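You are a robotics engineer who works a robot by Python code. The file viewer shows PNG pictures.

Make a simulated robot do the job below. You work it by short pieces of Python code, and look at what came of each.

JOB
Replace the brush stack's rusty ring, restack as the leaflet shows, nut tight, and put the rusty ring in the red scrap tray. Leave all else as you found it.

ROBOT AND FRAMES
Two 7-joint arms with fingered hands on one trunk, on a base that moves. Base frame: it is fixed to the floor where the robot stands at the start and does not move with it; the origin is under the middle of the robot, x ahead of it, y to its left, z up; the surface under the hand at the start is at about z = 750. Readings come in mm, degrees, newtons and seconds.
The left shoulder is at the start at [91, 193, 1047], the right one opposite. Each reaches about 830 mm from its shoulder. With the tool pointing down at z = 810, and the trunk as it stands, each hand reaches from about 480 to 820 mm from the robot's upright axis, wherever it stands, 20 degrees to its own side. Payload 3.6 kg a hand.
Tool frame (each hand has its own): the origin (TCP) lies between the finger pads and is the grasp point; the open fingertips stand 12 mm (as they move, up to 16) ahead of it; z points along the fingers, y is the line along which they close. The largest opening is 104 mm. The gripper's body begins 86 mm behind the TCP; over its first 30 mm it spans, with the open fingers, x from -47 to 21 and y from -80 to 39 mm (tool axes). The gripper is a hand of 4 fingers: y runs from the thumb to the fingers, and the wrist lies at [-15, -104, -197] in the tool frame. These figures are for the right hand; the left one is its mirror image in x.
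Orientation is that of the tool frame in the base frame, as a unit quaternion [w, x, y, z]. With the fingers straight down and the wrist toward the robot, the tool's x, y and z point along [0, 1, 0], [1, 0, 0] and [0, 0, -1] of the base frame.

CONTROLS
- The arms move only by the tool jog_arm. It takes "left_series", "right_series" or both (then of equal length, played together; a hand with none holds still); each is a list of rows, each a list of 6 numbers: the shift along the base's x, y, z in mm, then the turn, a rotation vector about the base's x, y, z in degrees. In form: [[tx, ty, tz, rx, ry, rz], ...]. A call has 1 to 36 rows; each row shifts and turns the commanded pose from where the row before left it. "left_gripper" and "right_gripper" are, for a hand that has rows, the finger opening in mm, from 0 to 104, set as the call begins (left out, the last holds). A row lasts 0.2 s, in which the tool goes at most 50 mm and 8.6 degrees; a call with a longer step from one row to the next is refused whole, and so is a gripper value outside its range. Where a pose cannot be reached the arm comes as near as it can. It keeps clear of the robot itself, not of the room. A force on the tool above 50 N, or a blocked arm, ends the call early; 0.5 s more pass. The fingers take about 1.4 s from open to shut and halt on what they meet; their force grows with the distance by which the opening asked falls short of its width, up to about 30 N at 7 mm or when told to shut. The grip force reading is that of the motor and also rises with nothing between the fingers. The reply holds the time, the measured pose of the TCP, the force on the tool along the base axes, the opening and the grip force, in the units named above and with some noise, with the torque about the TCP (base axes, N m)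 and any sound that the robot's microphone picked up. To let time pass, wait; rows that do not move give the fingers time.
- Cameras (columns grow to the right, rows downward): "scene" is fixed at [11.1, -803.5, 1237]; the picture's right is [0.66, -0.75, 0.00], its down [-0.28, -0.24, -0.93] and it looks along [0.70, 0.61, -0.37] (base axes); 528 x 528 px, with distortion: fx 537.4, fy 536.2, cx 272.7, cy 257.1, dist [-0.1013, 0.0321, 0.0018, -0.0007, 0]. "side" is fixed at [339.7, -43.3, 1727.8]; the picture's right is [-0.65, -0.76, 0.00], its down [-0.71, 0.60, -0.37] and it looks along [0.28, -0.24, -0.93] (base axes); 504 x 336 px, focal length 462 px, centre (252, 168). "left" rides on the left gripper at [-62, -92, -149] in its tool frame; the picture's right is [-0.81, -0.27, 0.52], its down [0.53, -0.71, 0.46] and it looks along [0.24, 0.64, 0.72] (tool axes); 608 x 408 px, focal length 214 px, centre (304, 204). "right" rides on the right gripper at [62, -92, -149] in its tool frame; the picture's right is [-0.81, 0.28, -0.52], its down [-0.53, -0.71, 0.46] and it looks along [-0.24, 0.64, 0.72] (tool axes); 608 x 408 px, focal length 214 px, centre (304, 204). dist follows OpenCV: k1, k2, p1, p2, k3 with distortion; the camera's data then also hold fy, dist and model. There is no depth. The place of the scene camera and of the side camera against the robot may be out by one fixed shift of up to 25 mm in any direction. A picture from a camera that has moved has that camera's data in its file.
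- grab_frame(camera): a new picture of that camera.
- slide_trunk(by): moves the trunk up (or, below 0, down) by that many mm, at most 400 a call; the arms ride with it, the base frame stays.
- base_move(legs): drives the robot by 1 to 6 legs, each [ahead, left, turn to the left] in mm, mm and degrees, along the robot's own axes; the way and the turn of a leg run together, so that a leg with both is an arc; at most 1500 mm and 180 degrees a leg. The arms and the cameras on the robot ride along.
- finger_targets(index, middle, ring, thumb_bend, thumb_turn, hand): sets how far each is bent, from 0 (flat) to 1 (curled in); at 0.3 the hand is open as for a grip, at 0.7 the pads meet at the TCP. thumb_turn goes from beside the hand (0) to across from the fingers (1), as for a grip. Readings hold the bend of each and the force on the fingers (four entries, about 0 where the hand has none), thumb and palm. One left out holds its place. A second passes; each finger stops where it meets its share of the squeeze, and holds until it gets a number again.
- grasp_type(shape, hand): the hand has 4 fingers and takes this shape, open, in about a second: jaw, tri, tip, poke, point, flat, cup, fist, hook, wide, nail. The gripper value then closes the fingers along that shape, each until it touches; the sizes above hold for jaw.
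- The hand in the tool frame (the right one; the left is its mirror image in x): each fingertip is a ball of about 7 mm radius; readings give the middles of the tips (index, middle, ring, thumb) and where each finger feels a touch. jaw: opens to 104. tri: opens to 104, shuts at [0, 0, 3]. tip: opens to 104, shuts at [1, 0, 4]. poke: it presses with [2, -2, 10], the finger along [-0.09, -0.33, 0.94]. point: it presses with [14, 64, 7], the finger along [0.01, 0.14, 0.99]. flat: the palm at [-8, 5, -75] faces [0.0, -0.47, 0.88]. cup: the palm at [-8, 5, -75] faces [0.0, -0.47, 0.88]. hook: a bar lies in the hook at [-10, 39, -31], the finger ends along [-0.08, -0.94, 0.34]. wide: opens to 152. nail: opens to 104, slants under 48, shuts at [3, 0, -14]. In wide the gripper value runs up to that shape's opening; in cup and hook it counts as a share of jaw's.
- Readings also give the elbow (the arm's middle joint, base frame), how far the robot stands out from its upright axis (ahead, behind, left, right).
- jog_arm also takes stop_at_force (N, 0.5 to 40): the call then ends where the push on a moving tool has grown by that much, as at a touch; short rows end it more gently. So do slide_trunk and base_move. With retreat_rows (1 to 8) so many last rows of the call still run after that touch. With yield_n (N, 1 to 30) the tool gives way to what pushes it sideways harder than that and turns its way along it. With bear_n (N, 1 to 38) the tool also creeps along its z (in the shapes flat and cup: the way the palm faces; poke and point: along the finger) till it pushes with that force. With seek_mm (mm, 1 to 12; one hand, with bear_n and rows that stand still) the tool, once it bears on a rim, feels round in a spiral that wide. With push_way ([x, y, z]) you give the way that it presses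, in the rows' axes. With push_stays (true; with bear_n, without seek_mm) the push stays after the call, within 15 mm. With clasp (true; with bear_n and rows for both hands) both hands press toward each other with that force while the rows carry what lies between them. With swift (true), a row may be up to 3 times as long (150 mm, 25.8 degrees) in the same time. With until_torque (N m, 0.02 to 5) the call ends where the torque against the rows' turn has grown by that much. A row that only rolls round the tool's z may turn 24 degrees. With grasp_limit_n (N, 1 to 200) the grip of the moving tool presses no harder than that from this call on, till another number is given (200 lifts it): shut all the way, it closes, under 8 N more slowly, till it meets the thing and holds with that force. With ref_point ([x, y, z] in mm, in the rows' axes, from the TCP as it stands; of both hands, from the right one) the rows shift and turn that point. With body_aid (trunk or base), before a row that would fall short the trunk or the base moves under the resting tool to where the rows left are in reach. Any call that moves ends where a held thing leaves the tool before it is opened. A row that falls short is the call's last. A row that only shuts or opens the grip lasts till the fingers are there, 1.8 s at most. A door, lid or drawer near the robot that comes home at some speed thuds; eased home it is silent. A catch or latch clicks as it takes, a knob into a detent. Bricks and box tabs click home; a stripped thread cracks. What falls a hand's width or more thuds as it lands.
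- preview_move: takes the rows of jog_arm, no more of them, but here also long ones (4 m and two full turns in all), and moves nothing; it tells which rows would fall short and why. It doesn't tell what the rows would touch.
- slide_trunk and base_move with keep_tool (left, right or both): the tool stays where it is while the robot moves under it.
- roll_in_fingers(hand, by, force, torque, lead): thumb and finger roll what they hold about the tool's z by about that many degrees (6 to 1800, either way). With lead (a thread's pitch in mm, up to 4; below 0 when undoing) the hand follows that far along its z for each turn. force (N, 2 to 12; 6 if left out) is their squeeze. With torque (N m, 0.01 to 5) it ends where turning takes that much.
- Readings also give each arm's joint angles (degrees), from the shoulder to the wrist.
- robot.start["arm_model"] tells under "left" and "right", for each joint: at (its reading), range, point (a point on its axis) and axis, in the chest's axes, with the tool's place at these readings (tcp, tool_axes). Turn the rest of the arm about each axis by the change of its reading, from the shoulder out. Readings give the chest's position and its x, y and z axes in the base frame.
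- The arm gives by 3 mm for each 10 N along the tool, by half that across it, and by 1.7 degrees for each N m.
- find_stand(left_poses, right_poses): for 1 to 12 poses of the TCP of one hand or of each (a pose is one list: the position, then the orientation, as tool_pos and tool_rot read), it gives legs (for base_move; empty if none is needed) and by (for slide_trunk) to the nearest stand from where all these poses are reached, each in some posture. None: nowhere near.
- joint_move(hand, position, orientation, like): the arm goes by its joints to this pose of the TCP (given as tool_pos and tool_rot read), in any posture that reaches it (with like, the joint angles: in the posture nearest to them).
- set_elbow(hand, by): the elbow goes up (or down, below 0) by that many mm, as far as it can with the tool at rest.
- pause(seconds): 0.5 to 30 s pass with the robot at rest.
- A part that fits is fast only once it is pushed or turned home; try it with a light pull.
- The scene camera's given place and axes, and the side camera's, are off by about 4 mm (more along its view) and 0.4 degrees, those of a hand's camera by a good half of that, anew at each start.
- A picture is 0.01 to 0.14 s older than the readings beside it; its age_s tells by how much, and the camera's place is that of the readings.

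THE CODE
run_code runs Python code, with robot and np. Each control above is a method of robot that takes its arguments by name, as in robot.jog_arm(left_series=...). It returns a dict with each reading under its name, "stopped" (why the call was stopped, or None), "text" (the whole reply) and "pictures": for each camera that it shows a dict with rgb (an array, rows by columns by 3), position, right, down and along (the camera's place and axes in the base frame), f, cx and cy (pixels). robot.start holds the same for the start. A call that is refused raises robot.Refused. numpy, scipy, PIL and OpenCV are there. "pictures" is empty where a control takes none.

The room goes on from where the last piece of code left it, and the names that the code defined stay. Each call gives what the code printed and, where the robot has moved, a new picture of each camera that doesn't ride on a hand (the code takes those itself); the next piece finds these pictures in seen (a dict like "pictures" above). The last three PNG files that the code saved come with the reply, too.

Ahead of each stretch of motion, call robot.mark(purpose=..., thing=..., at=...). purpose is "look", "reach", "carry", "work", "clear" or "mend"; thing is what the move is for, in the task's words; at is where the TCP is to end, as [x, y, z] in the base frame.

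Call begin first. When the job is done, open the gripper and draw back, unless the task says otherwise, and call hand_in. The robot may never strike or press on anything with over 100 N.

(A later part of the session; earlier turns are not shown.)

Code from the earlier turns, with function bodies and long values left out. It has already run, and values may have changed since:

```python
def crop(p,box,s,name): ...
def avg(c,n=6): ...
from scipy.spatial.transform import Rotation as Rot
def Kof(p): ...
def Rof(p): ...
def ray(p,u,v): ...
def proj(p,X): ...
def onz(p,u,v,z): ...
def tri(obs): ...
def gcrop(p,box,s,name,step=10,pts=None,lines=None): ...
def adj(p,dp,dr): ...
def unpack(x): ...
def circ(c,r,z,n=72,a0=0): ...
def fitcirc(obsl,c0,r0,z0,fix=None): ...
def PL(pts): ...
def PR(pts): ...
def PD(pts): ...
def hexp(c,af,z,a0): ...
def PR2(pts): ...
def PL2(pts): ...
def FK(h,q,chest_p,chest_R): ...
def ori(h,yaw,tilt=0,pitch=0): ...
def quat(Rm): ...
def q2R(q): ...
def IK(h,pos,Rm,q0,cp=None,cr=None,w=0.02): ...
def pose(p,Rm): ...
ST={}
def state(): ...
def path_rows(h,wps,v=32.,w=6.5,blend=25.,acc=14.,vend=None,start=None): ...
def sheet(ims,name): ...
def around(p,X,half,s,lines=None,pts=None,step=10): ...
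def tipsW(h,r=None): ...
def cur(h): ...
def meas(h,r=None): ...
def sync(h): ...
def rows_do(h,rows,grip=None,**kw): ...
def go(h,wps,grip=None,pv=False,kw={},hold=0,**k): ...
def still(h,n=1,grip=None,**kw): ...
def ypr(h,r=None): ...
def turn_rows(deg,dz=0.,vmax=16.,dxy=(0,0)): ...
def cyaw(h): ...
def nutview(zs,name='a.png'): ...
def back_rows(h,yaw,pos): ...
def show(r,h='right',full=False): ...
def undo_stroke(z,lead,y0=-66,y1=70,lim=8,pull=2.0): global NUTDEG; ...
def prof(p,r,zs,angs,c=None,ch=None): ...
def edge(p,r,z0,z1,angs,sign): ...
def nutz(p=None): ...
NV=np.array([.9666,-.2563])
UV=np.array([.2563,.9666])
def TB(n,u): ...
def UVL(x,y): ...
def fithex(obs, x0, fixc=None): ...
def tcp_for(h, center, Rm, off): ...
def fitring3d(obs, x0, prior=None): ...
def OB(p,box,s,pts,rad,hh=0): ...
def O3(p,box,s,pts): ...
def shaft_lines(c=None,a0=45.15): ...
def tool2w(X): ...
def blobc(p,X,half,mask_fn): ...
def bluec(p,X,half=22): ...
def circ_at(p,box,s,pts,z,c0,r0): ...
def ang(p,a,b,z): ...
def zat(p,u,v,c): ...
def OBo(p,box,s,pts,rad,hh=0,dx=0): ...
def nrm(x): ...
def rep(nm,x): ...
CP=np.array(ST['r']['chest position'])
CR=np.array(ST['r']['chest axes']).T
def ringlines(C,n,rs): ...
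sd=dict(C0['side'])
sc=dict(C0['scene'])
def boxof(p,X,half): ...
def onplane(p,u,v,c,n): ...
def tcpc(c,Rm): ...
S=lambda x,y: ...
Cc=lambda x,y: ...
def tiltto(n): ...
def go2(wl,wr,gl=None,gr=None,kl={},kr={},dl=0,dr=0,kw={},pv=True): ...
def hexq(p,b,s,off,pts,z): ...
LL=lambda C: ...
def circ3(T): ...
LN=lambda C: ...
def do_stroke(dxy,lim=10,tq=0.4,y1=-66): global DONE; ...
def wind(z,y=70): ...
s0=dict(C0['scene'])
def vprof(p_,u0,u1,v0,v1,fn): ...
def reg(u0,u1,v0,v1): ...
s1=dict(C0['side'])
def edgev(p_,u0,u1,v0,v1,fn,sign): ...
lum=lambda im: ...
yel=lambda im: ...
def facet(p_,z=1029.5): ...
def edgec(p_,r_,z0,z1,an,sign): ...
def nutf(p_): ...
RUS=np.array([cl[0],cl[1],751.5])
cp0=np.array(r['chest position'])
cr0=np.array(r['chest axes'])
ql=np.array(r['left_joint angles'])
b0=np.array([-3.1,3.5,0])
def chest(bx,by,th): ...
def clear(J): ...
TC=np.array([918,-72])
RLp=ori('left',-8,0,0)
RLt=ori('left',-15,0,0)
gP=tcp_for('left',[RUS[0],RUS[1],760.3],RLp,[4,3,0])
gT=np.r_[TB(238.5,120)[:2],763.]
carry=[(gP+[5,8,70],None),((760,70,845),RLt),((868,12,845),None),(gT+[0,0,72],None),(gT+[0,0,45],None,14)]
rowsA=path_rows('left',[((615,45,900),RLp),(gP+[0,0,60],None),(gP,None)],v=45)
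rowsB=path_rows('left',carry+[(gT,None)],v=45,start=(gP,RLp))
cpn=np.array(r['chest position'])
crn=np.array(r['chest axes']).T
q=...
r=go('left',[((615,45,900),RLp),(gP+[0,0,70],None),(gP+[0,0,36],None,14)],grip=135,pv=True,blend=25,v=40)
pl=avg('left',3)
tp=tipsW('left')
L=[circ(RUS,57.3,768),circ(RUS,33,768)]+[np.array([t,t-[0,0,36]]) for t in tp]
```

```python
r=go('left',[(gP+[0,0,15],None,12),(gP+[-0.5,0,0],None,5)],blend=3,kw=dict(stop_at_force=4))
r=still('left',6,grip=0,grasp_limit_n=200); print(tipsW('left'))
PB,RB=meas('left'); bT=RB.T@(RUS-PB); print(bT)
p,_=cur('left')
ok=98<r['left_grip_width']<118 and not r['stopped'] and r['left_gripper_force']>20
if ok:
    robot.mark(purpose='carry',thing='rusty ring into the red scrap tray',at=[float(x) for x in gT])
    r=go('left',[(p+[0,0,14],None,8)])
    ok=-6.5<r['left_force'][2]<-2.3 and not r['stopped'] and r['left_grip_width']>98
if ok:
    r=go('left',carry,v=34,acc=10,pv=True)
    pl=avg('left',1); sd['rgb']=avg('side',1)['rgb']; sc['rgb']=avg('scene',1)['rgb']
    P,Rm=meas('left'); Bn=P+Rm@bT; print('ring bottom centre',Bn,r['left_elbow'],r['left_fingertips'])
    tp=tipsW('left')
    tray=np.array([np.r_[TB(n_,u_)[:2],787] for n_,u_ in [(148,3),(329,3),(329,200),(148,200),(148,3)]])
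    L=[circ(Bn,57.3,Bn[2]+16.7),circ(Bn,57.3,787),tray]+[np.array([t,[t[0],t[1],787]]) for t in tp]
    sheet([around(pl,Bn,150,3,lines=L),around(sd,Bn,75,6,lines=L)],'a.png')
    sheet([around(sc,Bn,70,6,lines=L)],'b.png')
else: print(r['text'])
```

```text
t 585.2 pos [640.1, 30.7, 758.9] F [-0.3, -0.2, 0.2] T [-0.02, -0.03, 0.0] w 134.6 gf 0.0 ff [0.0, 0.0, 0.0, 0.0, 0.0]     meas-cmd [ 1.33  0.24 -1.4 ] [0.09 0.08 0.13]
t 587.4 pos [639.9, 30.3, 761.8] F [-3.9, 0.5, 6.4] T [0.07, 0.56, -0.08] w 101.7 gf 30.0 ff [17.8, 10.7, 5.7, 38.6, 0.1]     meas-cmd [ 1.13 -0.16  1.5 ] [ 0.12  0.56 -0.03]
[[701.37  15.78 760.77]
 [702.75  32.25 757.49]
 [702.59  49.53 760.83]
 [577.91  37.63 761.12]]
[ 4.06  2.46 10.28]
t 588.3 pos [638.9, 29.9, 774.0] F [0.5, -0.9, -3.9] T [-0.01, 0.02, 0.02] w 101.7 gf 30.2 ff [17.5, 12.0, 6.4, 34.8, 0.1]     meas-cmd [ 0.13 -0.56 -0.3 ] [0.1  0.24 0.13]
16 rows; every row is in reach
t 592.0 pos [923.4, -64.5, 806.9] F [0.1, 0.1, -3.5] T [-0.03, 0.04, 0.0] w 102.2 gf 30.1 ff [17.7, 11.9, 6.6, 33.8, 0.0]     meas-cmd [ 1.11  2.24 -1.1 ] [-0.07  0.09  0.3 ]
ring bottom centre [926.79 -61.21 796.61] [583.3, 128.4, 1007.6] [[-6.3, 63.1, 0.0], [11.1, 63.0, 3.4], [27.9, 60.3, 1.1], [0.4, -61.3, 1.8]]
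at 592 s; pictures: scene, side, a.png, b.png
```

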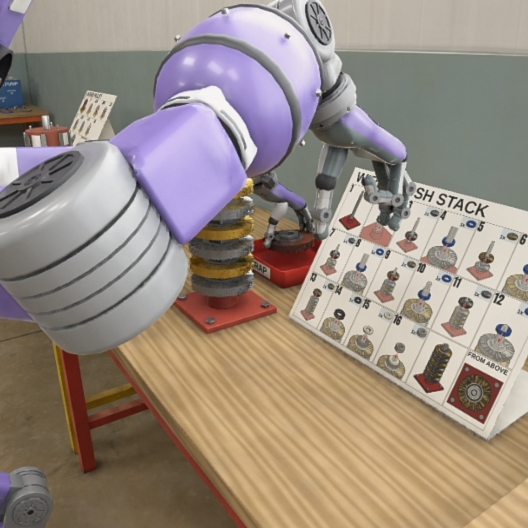

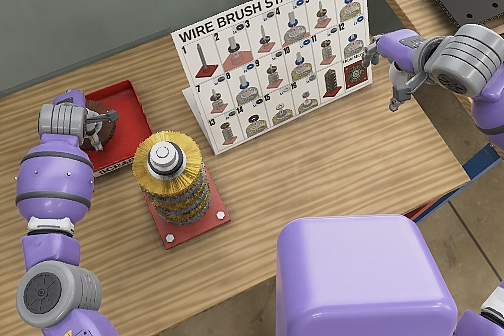

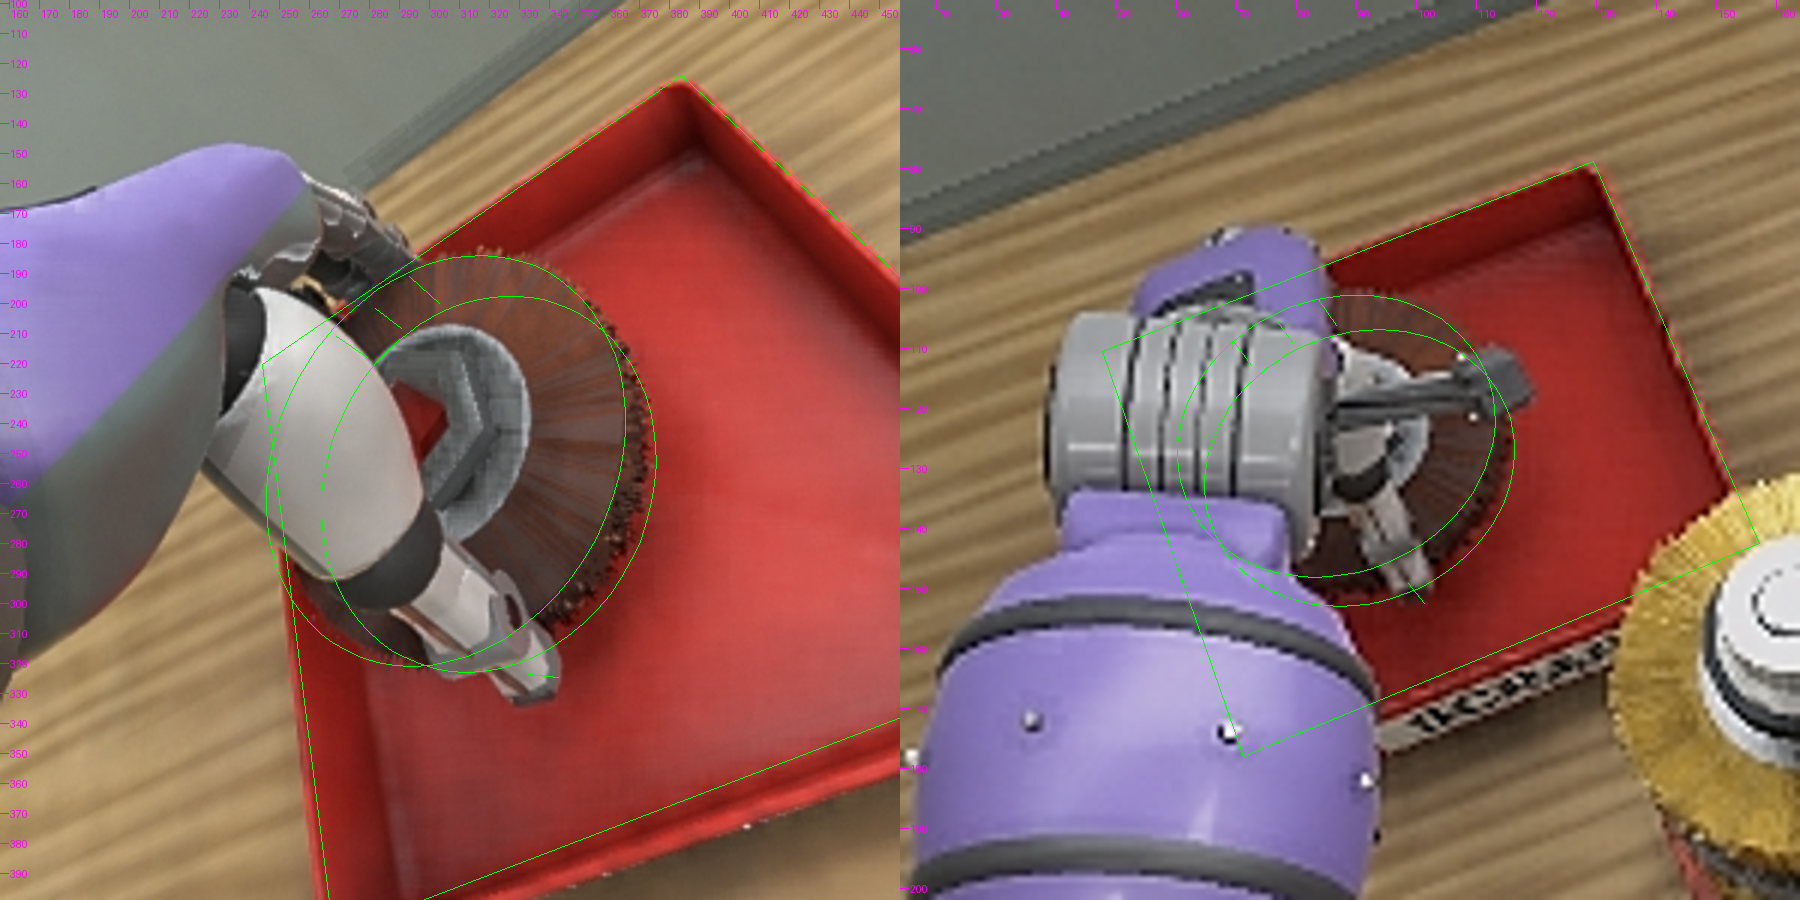

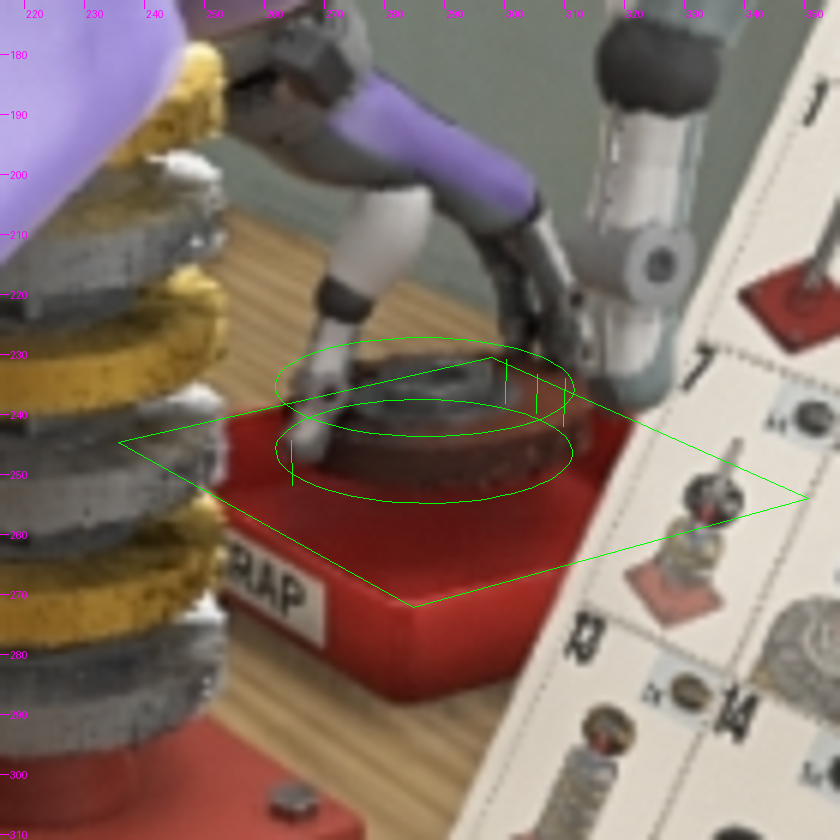

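```python
p,_=cur('left'); d=np.r_[-3*NV[:2]-4*UV[:2],0]
r=go('left',[(p+d+[0,0,-12],None,5),(p+d+[0,0,-36],None,5),(p+d+[0,0,-48],None,2.5)],blend=3,kw=dict(stop_at_force=3.5))
P,Rm=meas('left'); Bn=P+Rm@bT; print('ring bottom centre',Bn)
pl=avg('left',1); sd['rgb']=avg('side',1)['rgb']
sheet([around(pl,Bn,150,3),around(sd,Bn,75,6)],'a.png')
```

```text
t 594.7 pos [919.6, -69.7, 769.6] F [0.3, 0.9, -2.9] T [0.04, 0.09, -0.03] w 102.2 gf 29.5 ff [17.8, 12.4, 7.4, 34.7, 0.0] ["stopped in row 11 (left hand): the force on the tool changed by as much as was asked; the commanded pose now lies on the row's line, as far along as the tool got"]    meas-cmd [0. 0. 0.] [0. 0. 0.]
ring bottom centre [922.95 -66.39 759.3 ]
at 595 s; pictures: scene, side, a.png
```

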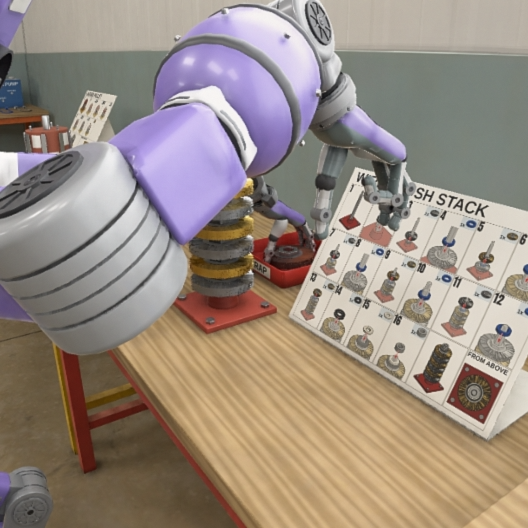

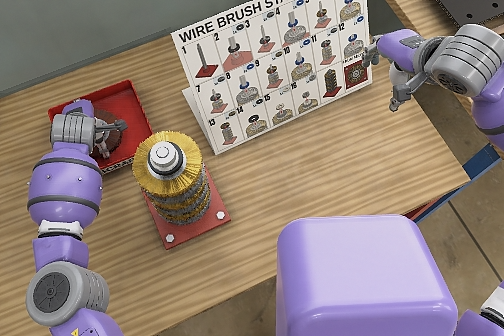

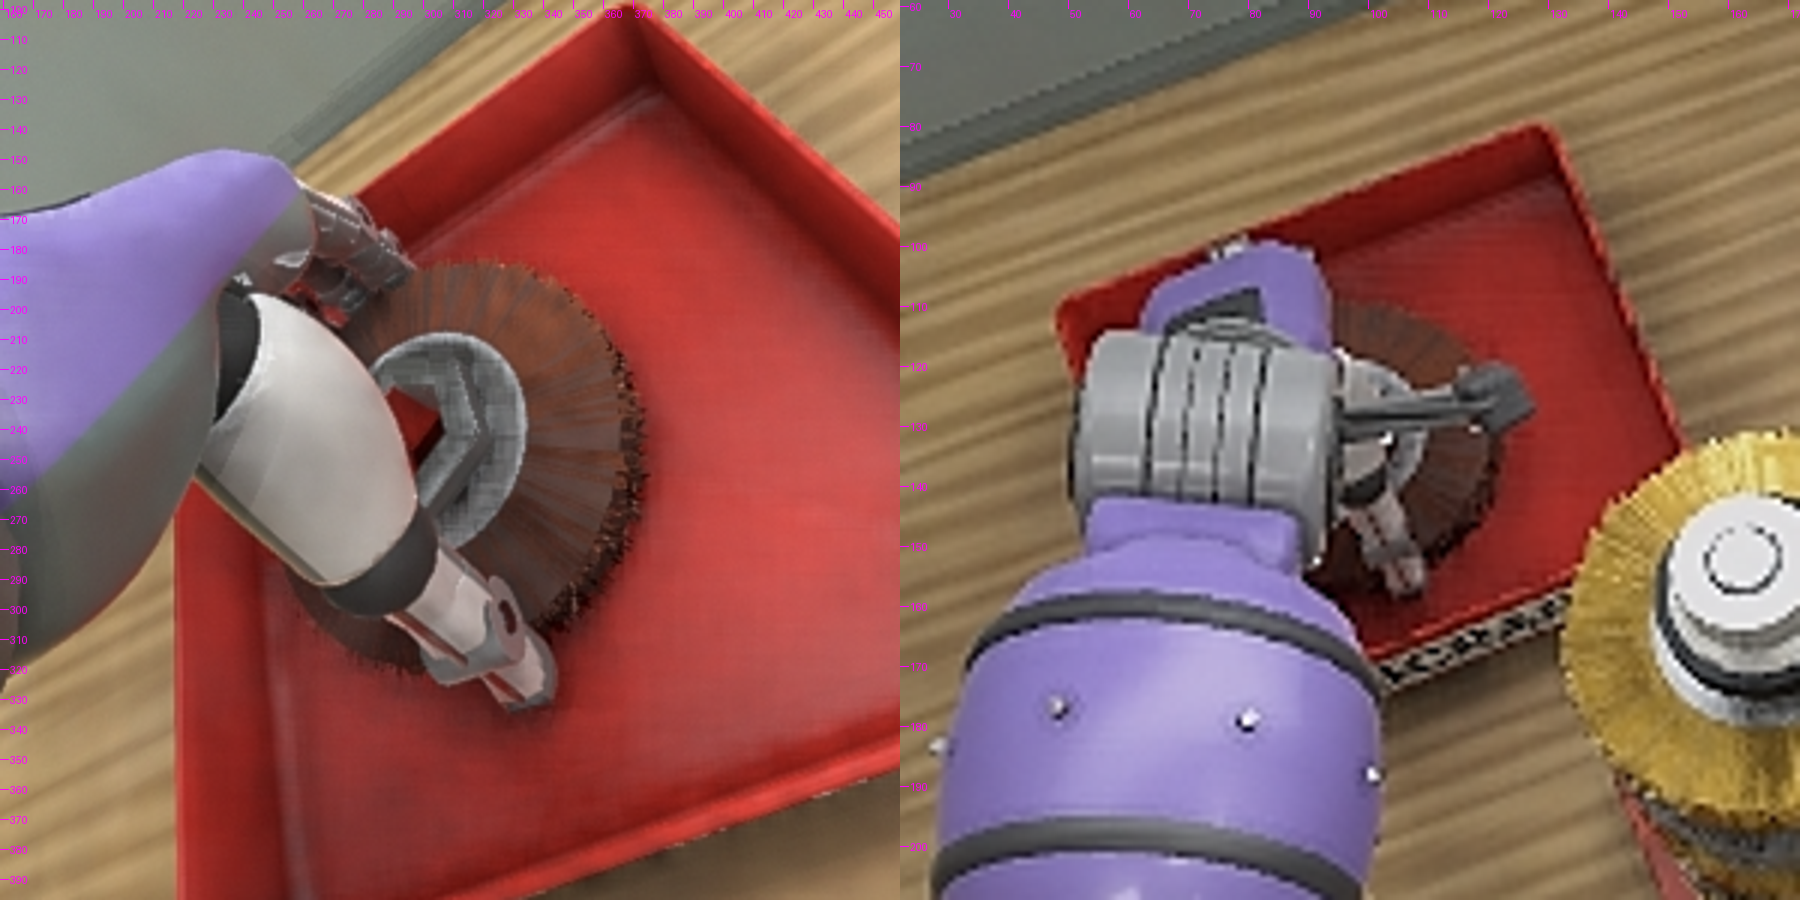

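```python
r=rows_do('left',[[0,0,-1.5,0,0,0]]*2,stop_at_force=3.5)
endL=np.array([700,150,960.])
robot.mark(purpose='clear',thing='rusty ring in the scrap tray',at=[float(x) for x in endL])
r=still('left',3,grip=126)
assert max(r['left_finger forces'])<2.5, r['left_finger forces']
p,_=cur('left')
r=go('left',[(p+[0,0,25],None,10),(p+[0,3,75],None),((850,50,905),None),(endL,None)],pv=True,blend=18,v=36)
pl=avg('left',4); sd['rgb']=avg('side',6)['rgb']; sc['rgb']=avg('scene',6)['rgb']; pr=avg('right',3)
sheet([gcrop(s1,(0,0,504,336),1.8,None,step=50),gcrop(sd,(0,0,504,336),1.8,None,step=50)],'a.png')
sheet([gcrop(pl,(0,0,608,408),1.5,None,step=50),gcrop(pr,(0,0,608,408),1.5,None,step=50)],'b.png')
sheet([gcrop(s0,(0,0,528,528),1.7,None,step=50),gcrop(sc,(0,0,528,528),1.7,None,step=50)],'c.png')
```

```text
t 596.1 pos [918.6, -69.0, 768.4] F [-0.2, 0.0, -2.1] T [0.13, 0.11, 0.0] w 102.2 gf 30.6 ff [17.8, 12.9, 7.4, 35.8, 0.0] ["stopped in row 2 (left hand): the force on the tool changed by as much as was asked; the commanded pose now lies on the row's line, as far along as the tool got"]    meas-cmd [0. 0. 0.] [0. 0. 0.]
t 597.7 pos [918.9, -69.0, 768.4] F [0.5, 0.3, 0.1] T [-0.01, 0.01, -0.01] w 128.0 gf 0.2 ff [0.1, 0.0, 0.0, 0.0, 0.0]     meas-cmd [0.3 0.  0. ] [-0.01 -0.73 -0.07]
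15 rows; every row is in reach
t 601.0 pos [700.6, 150.1, 960.6] F [-0.4, 0.4, 0.7] T [0.0, -0.02, 0.03] w 127.8 gf 0.0 ff [0.0, 0.0, 0.1, 0.1, 0.1]     meas-cmd [0.6 0.1 0.6] [-0.12 -0.96 -0.07]
at 601 s; pictures: scene, side, a.png, b.png, c.png
```

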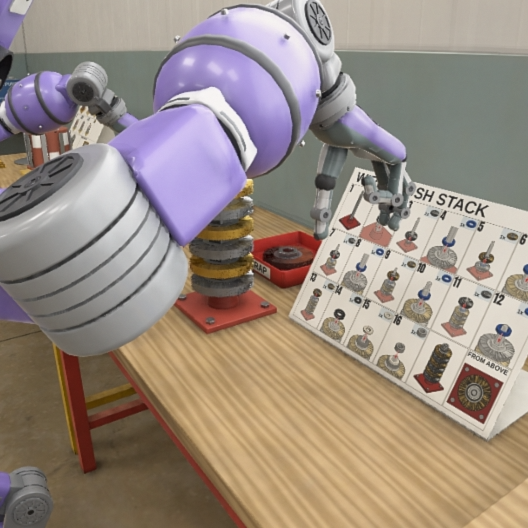

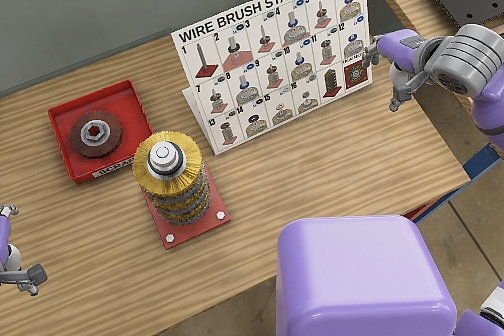

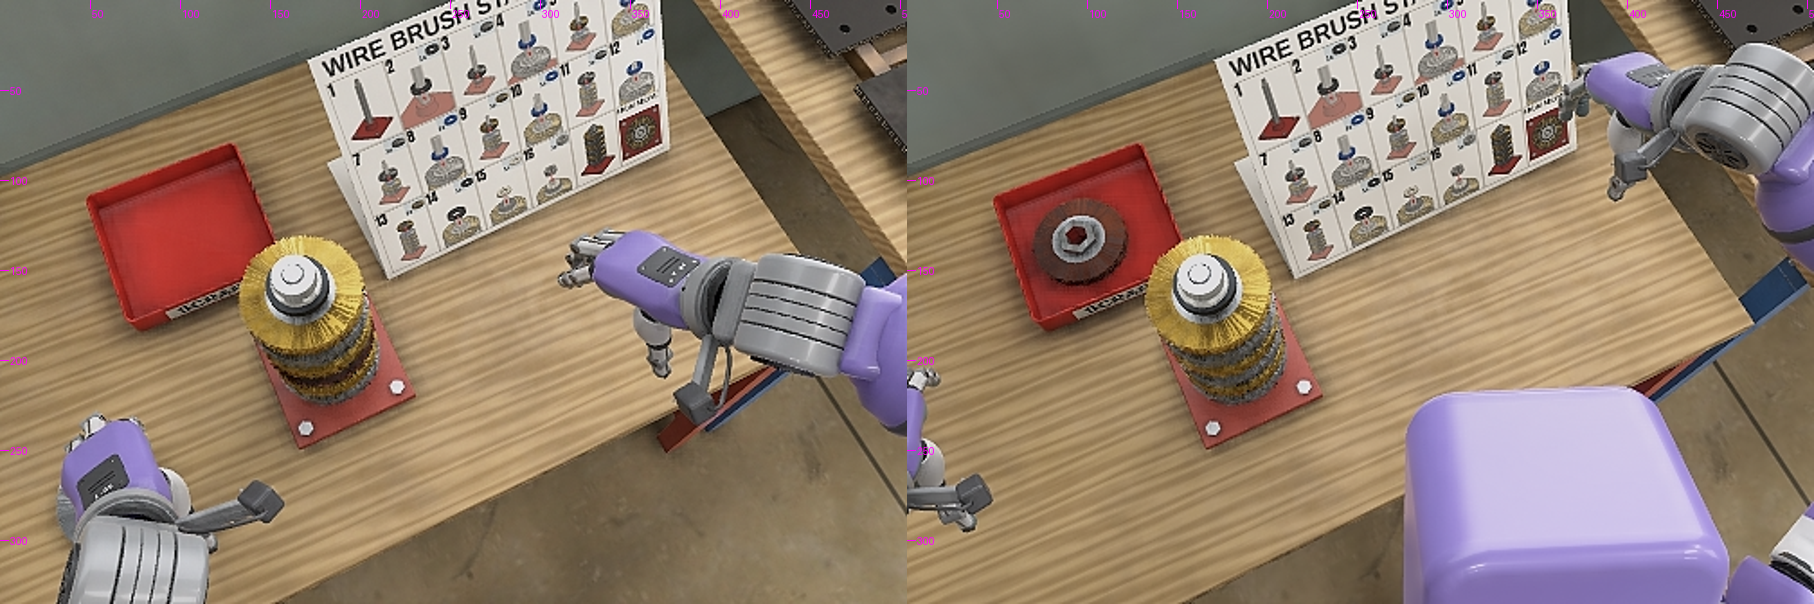

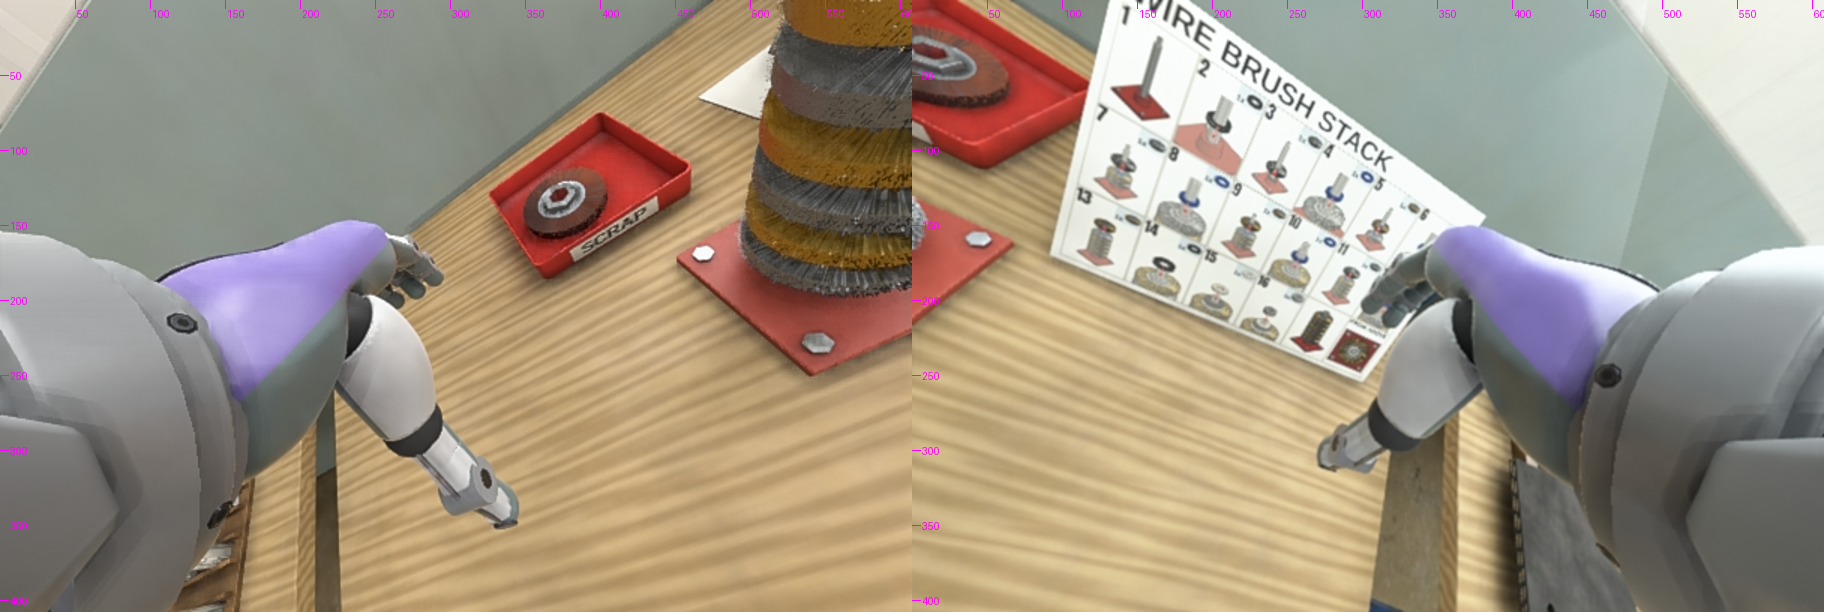

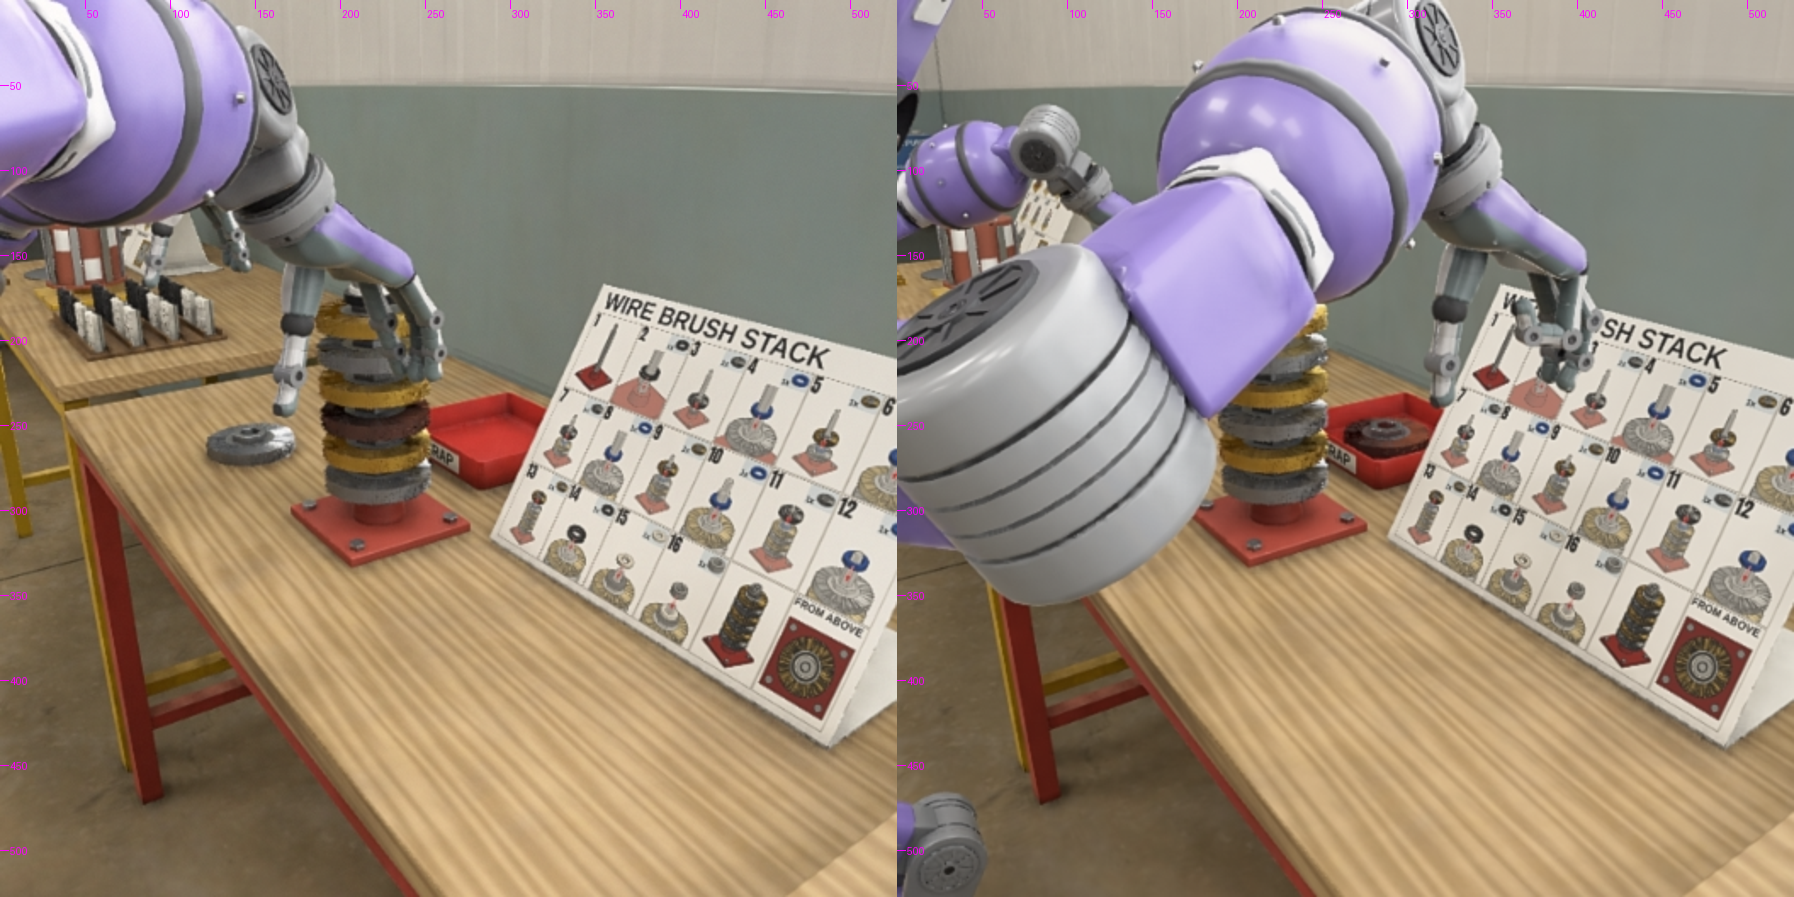

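Request:
hand_in()

```text
Handed in.
```

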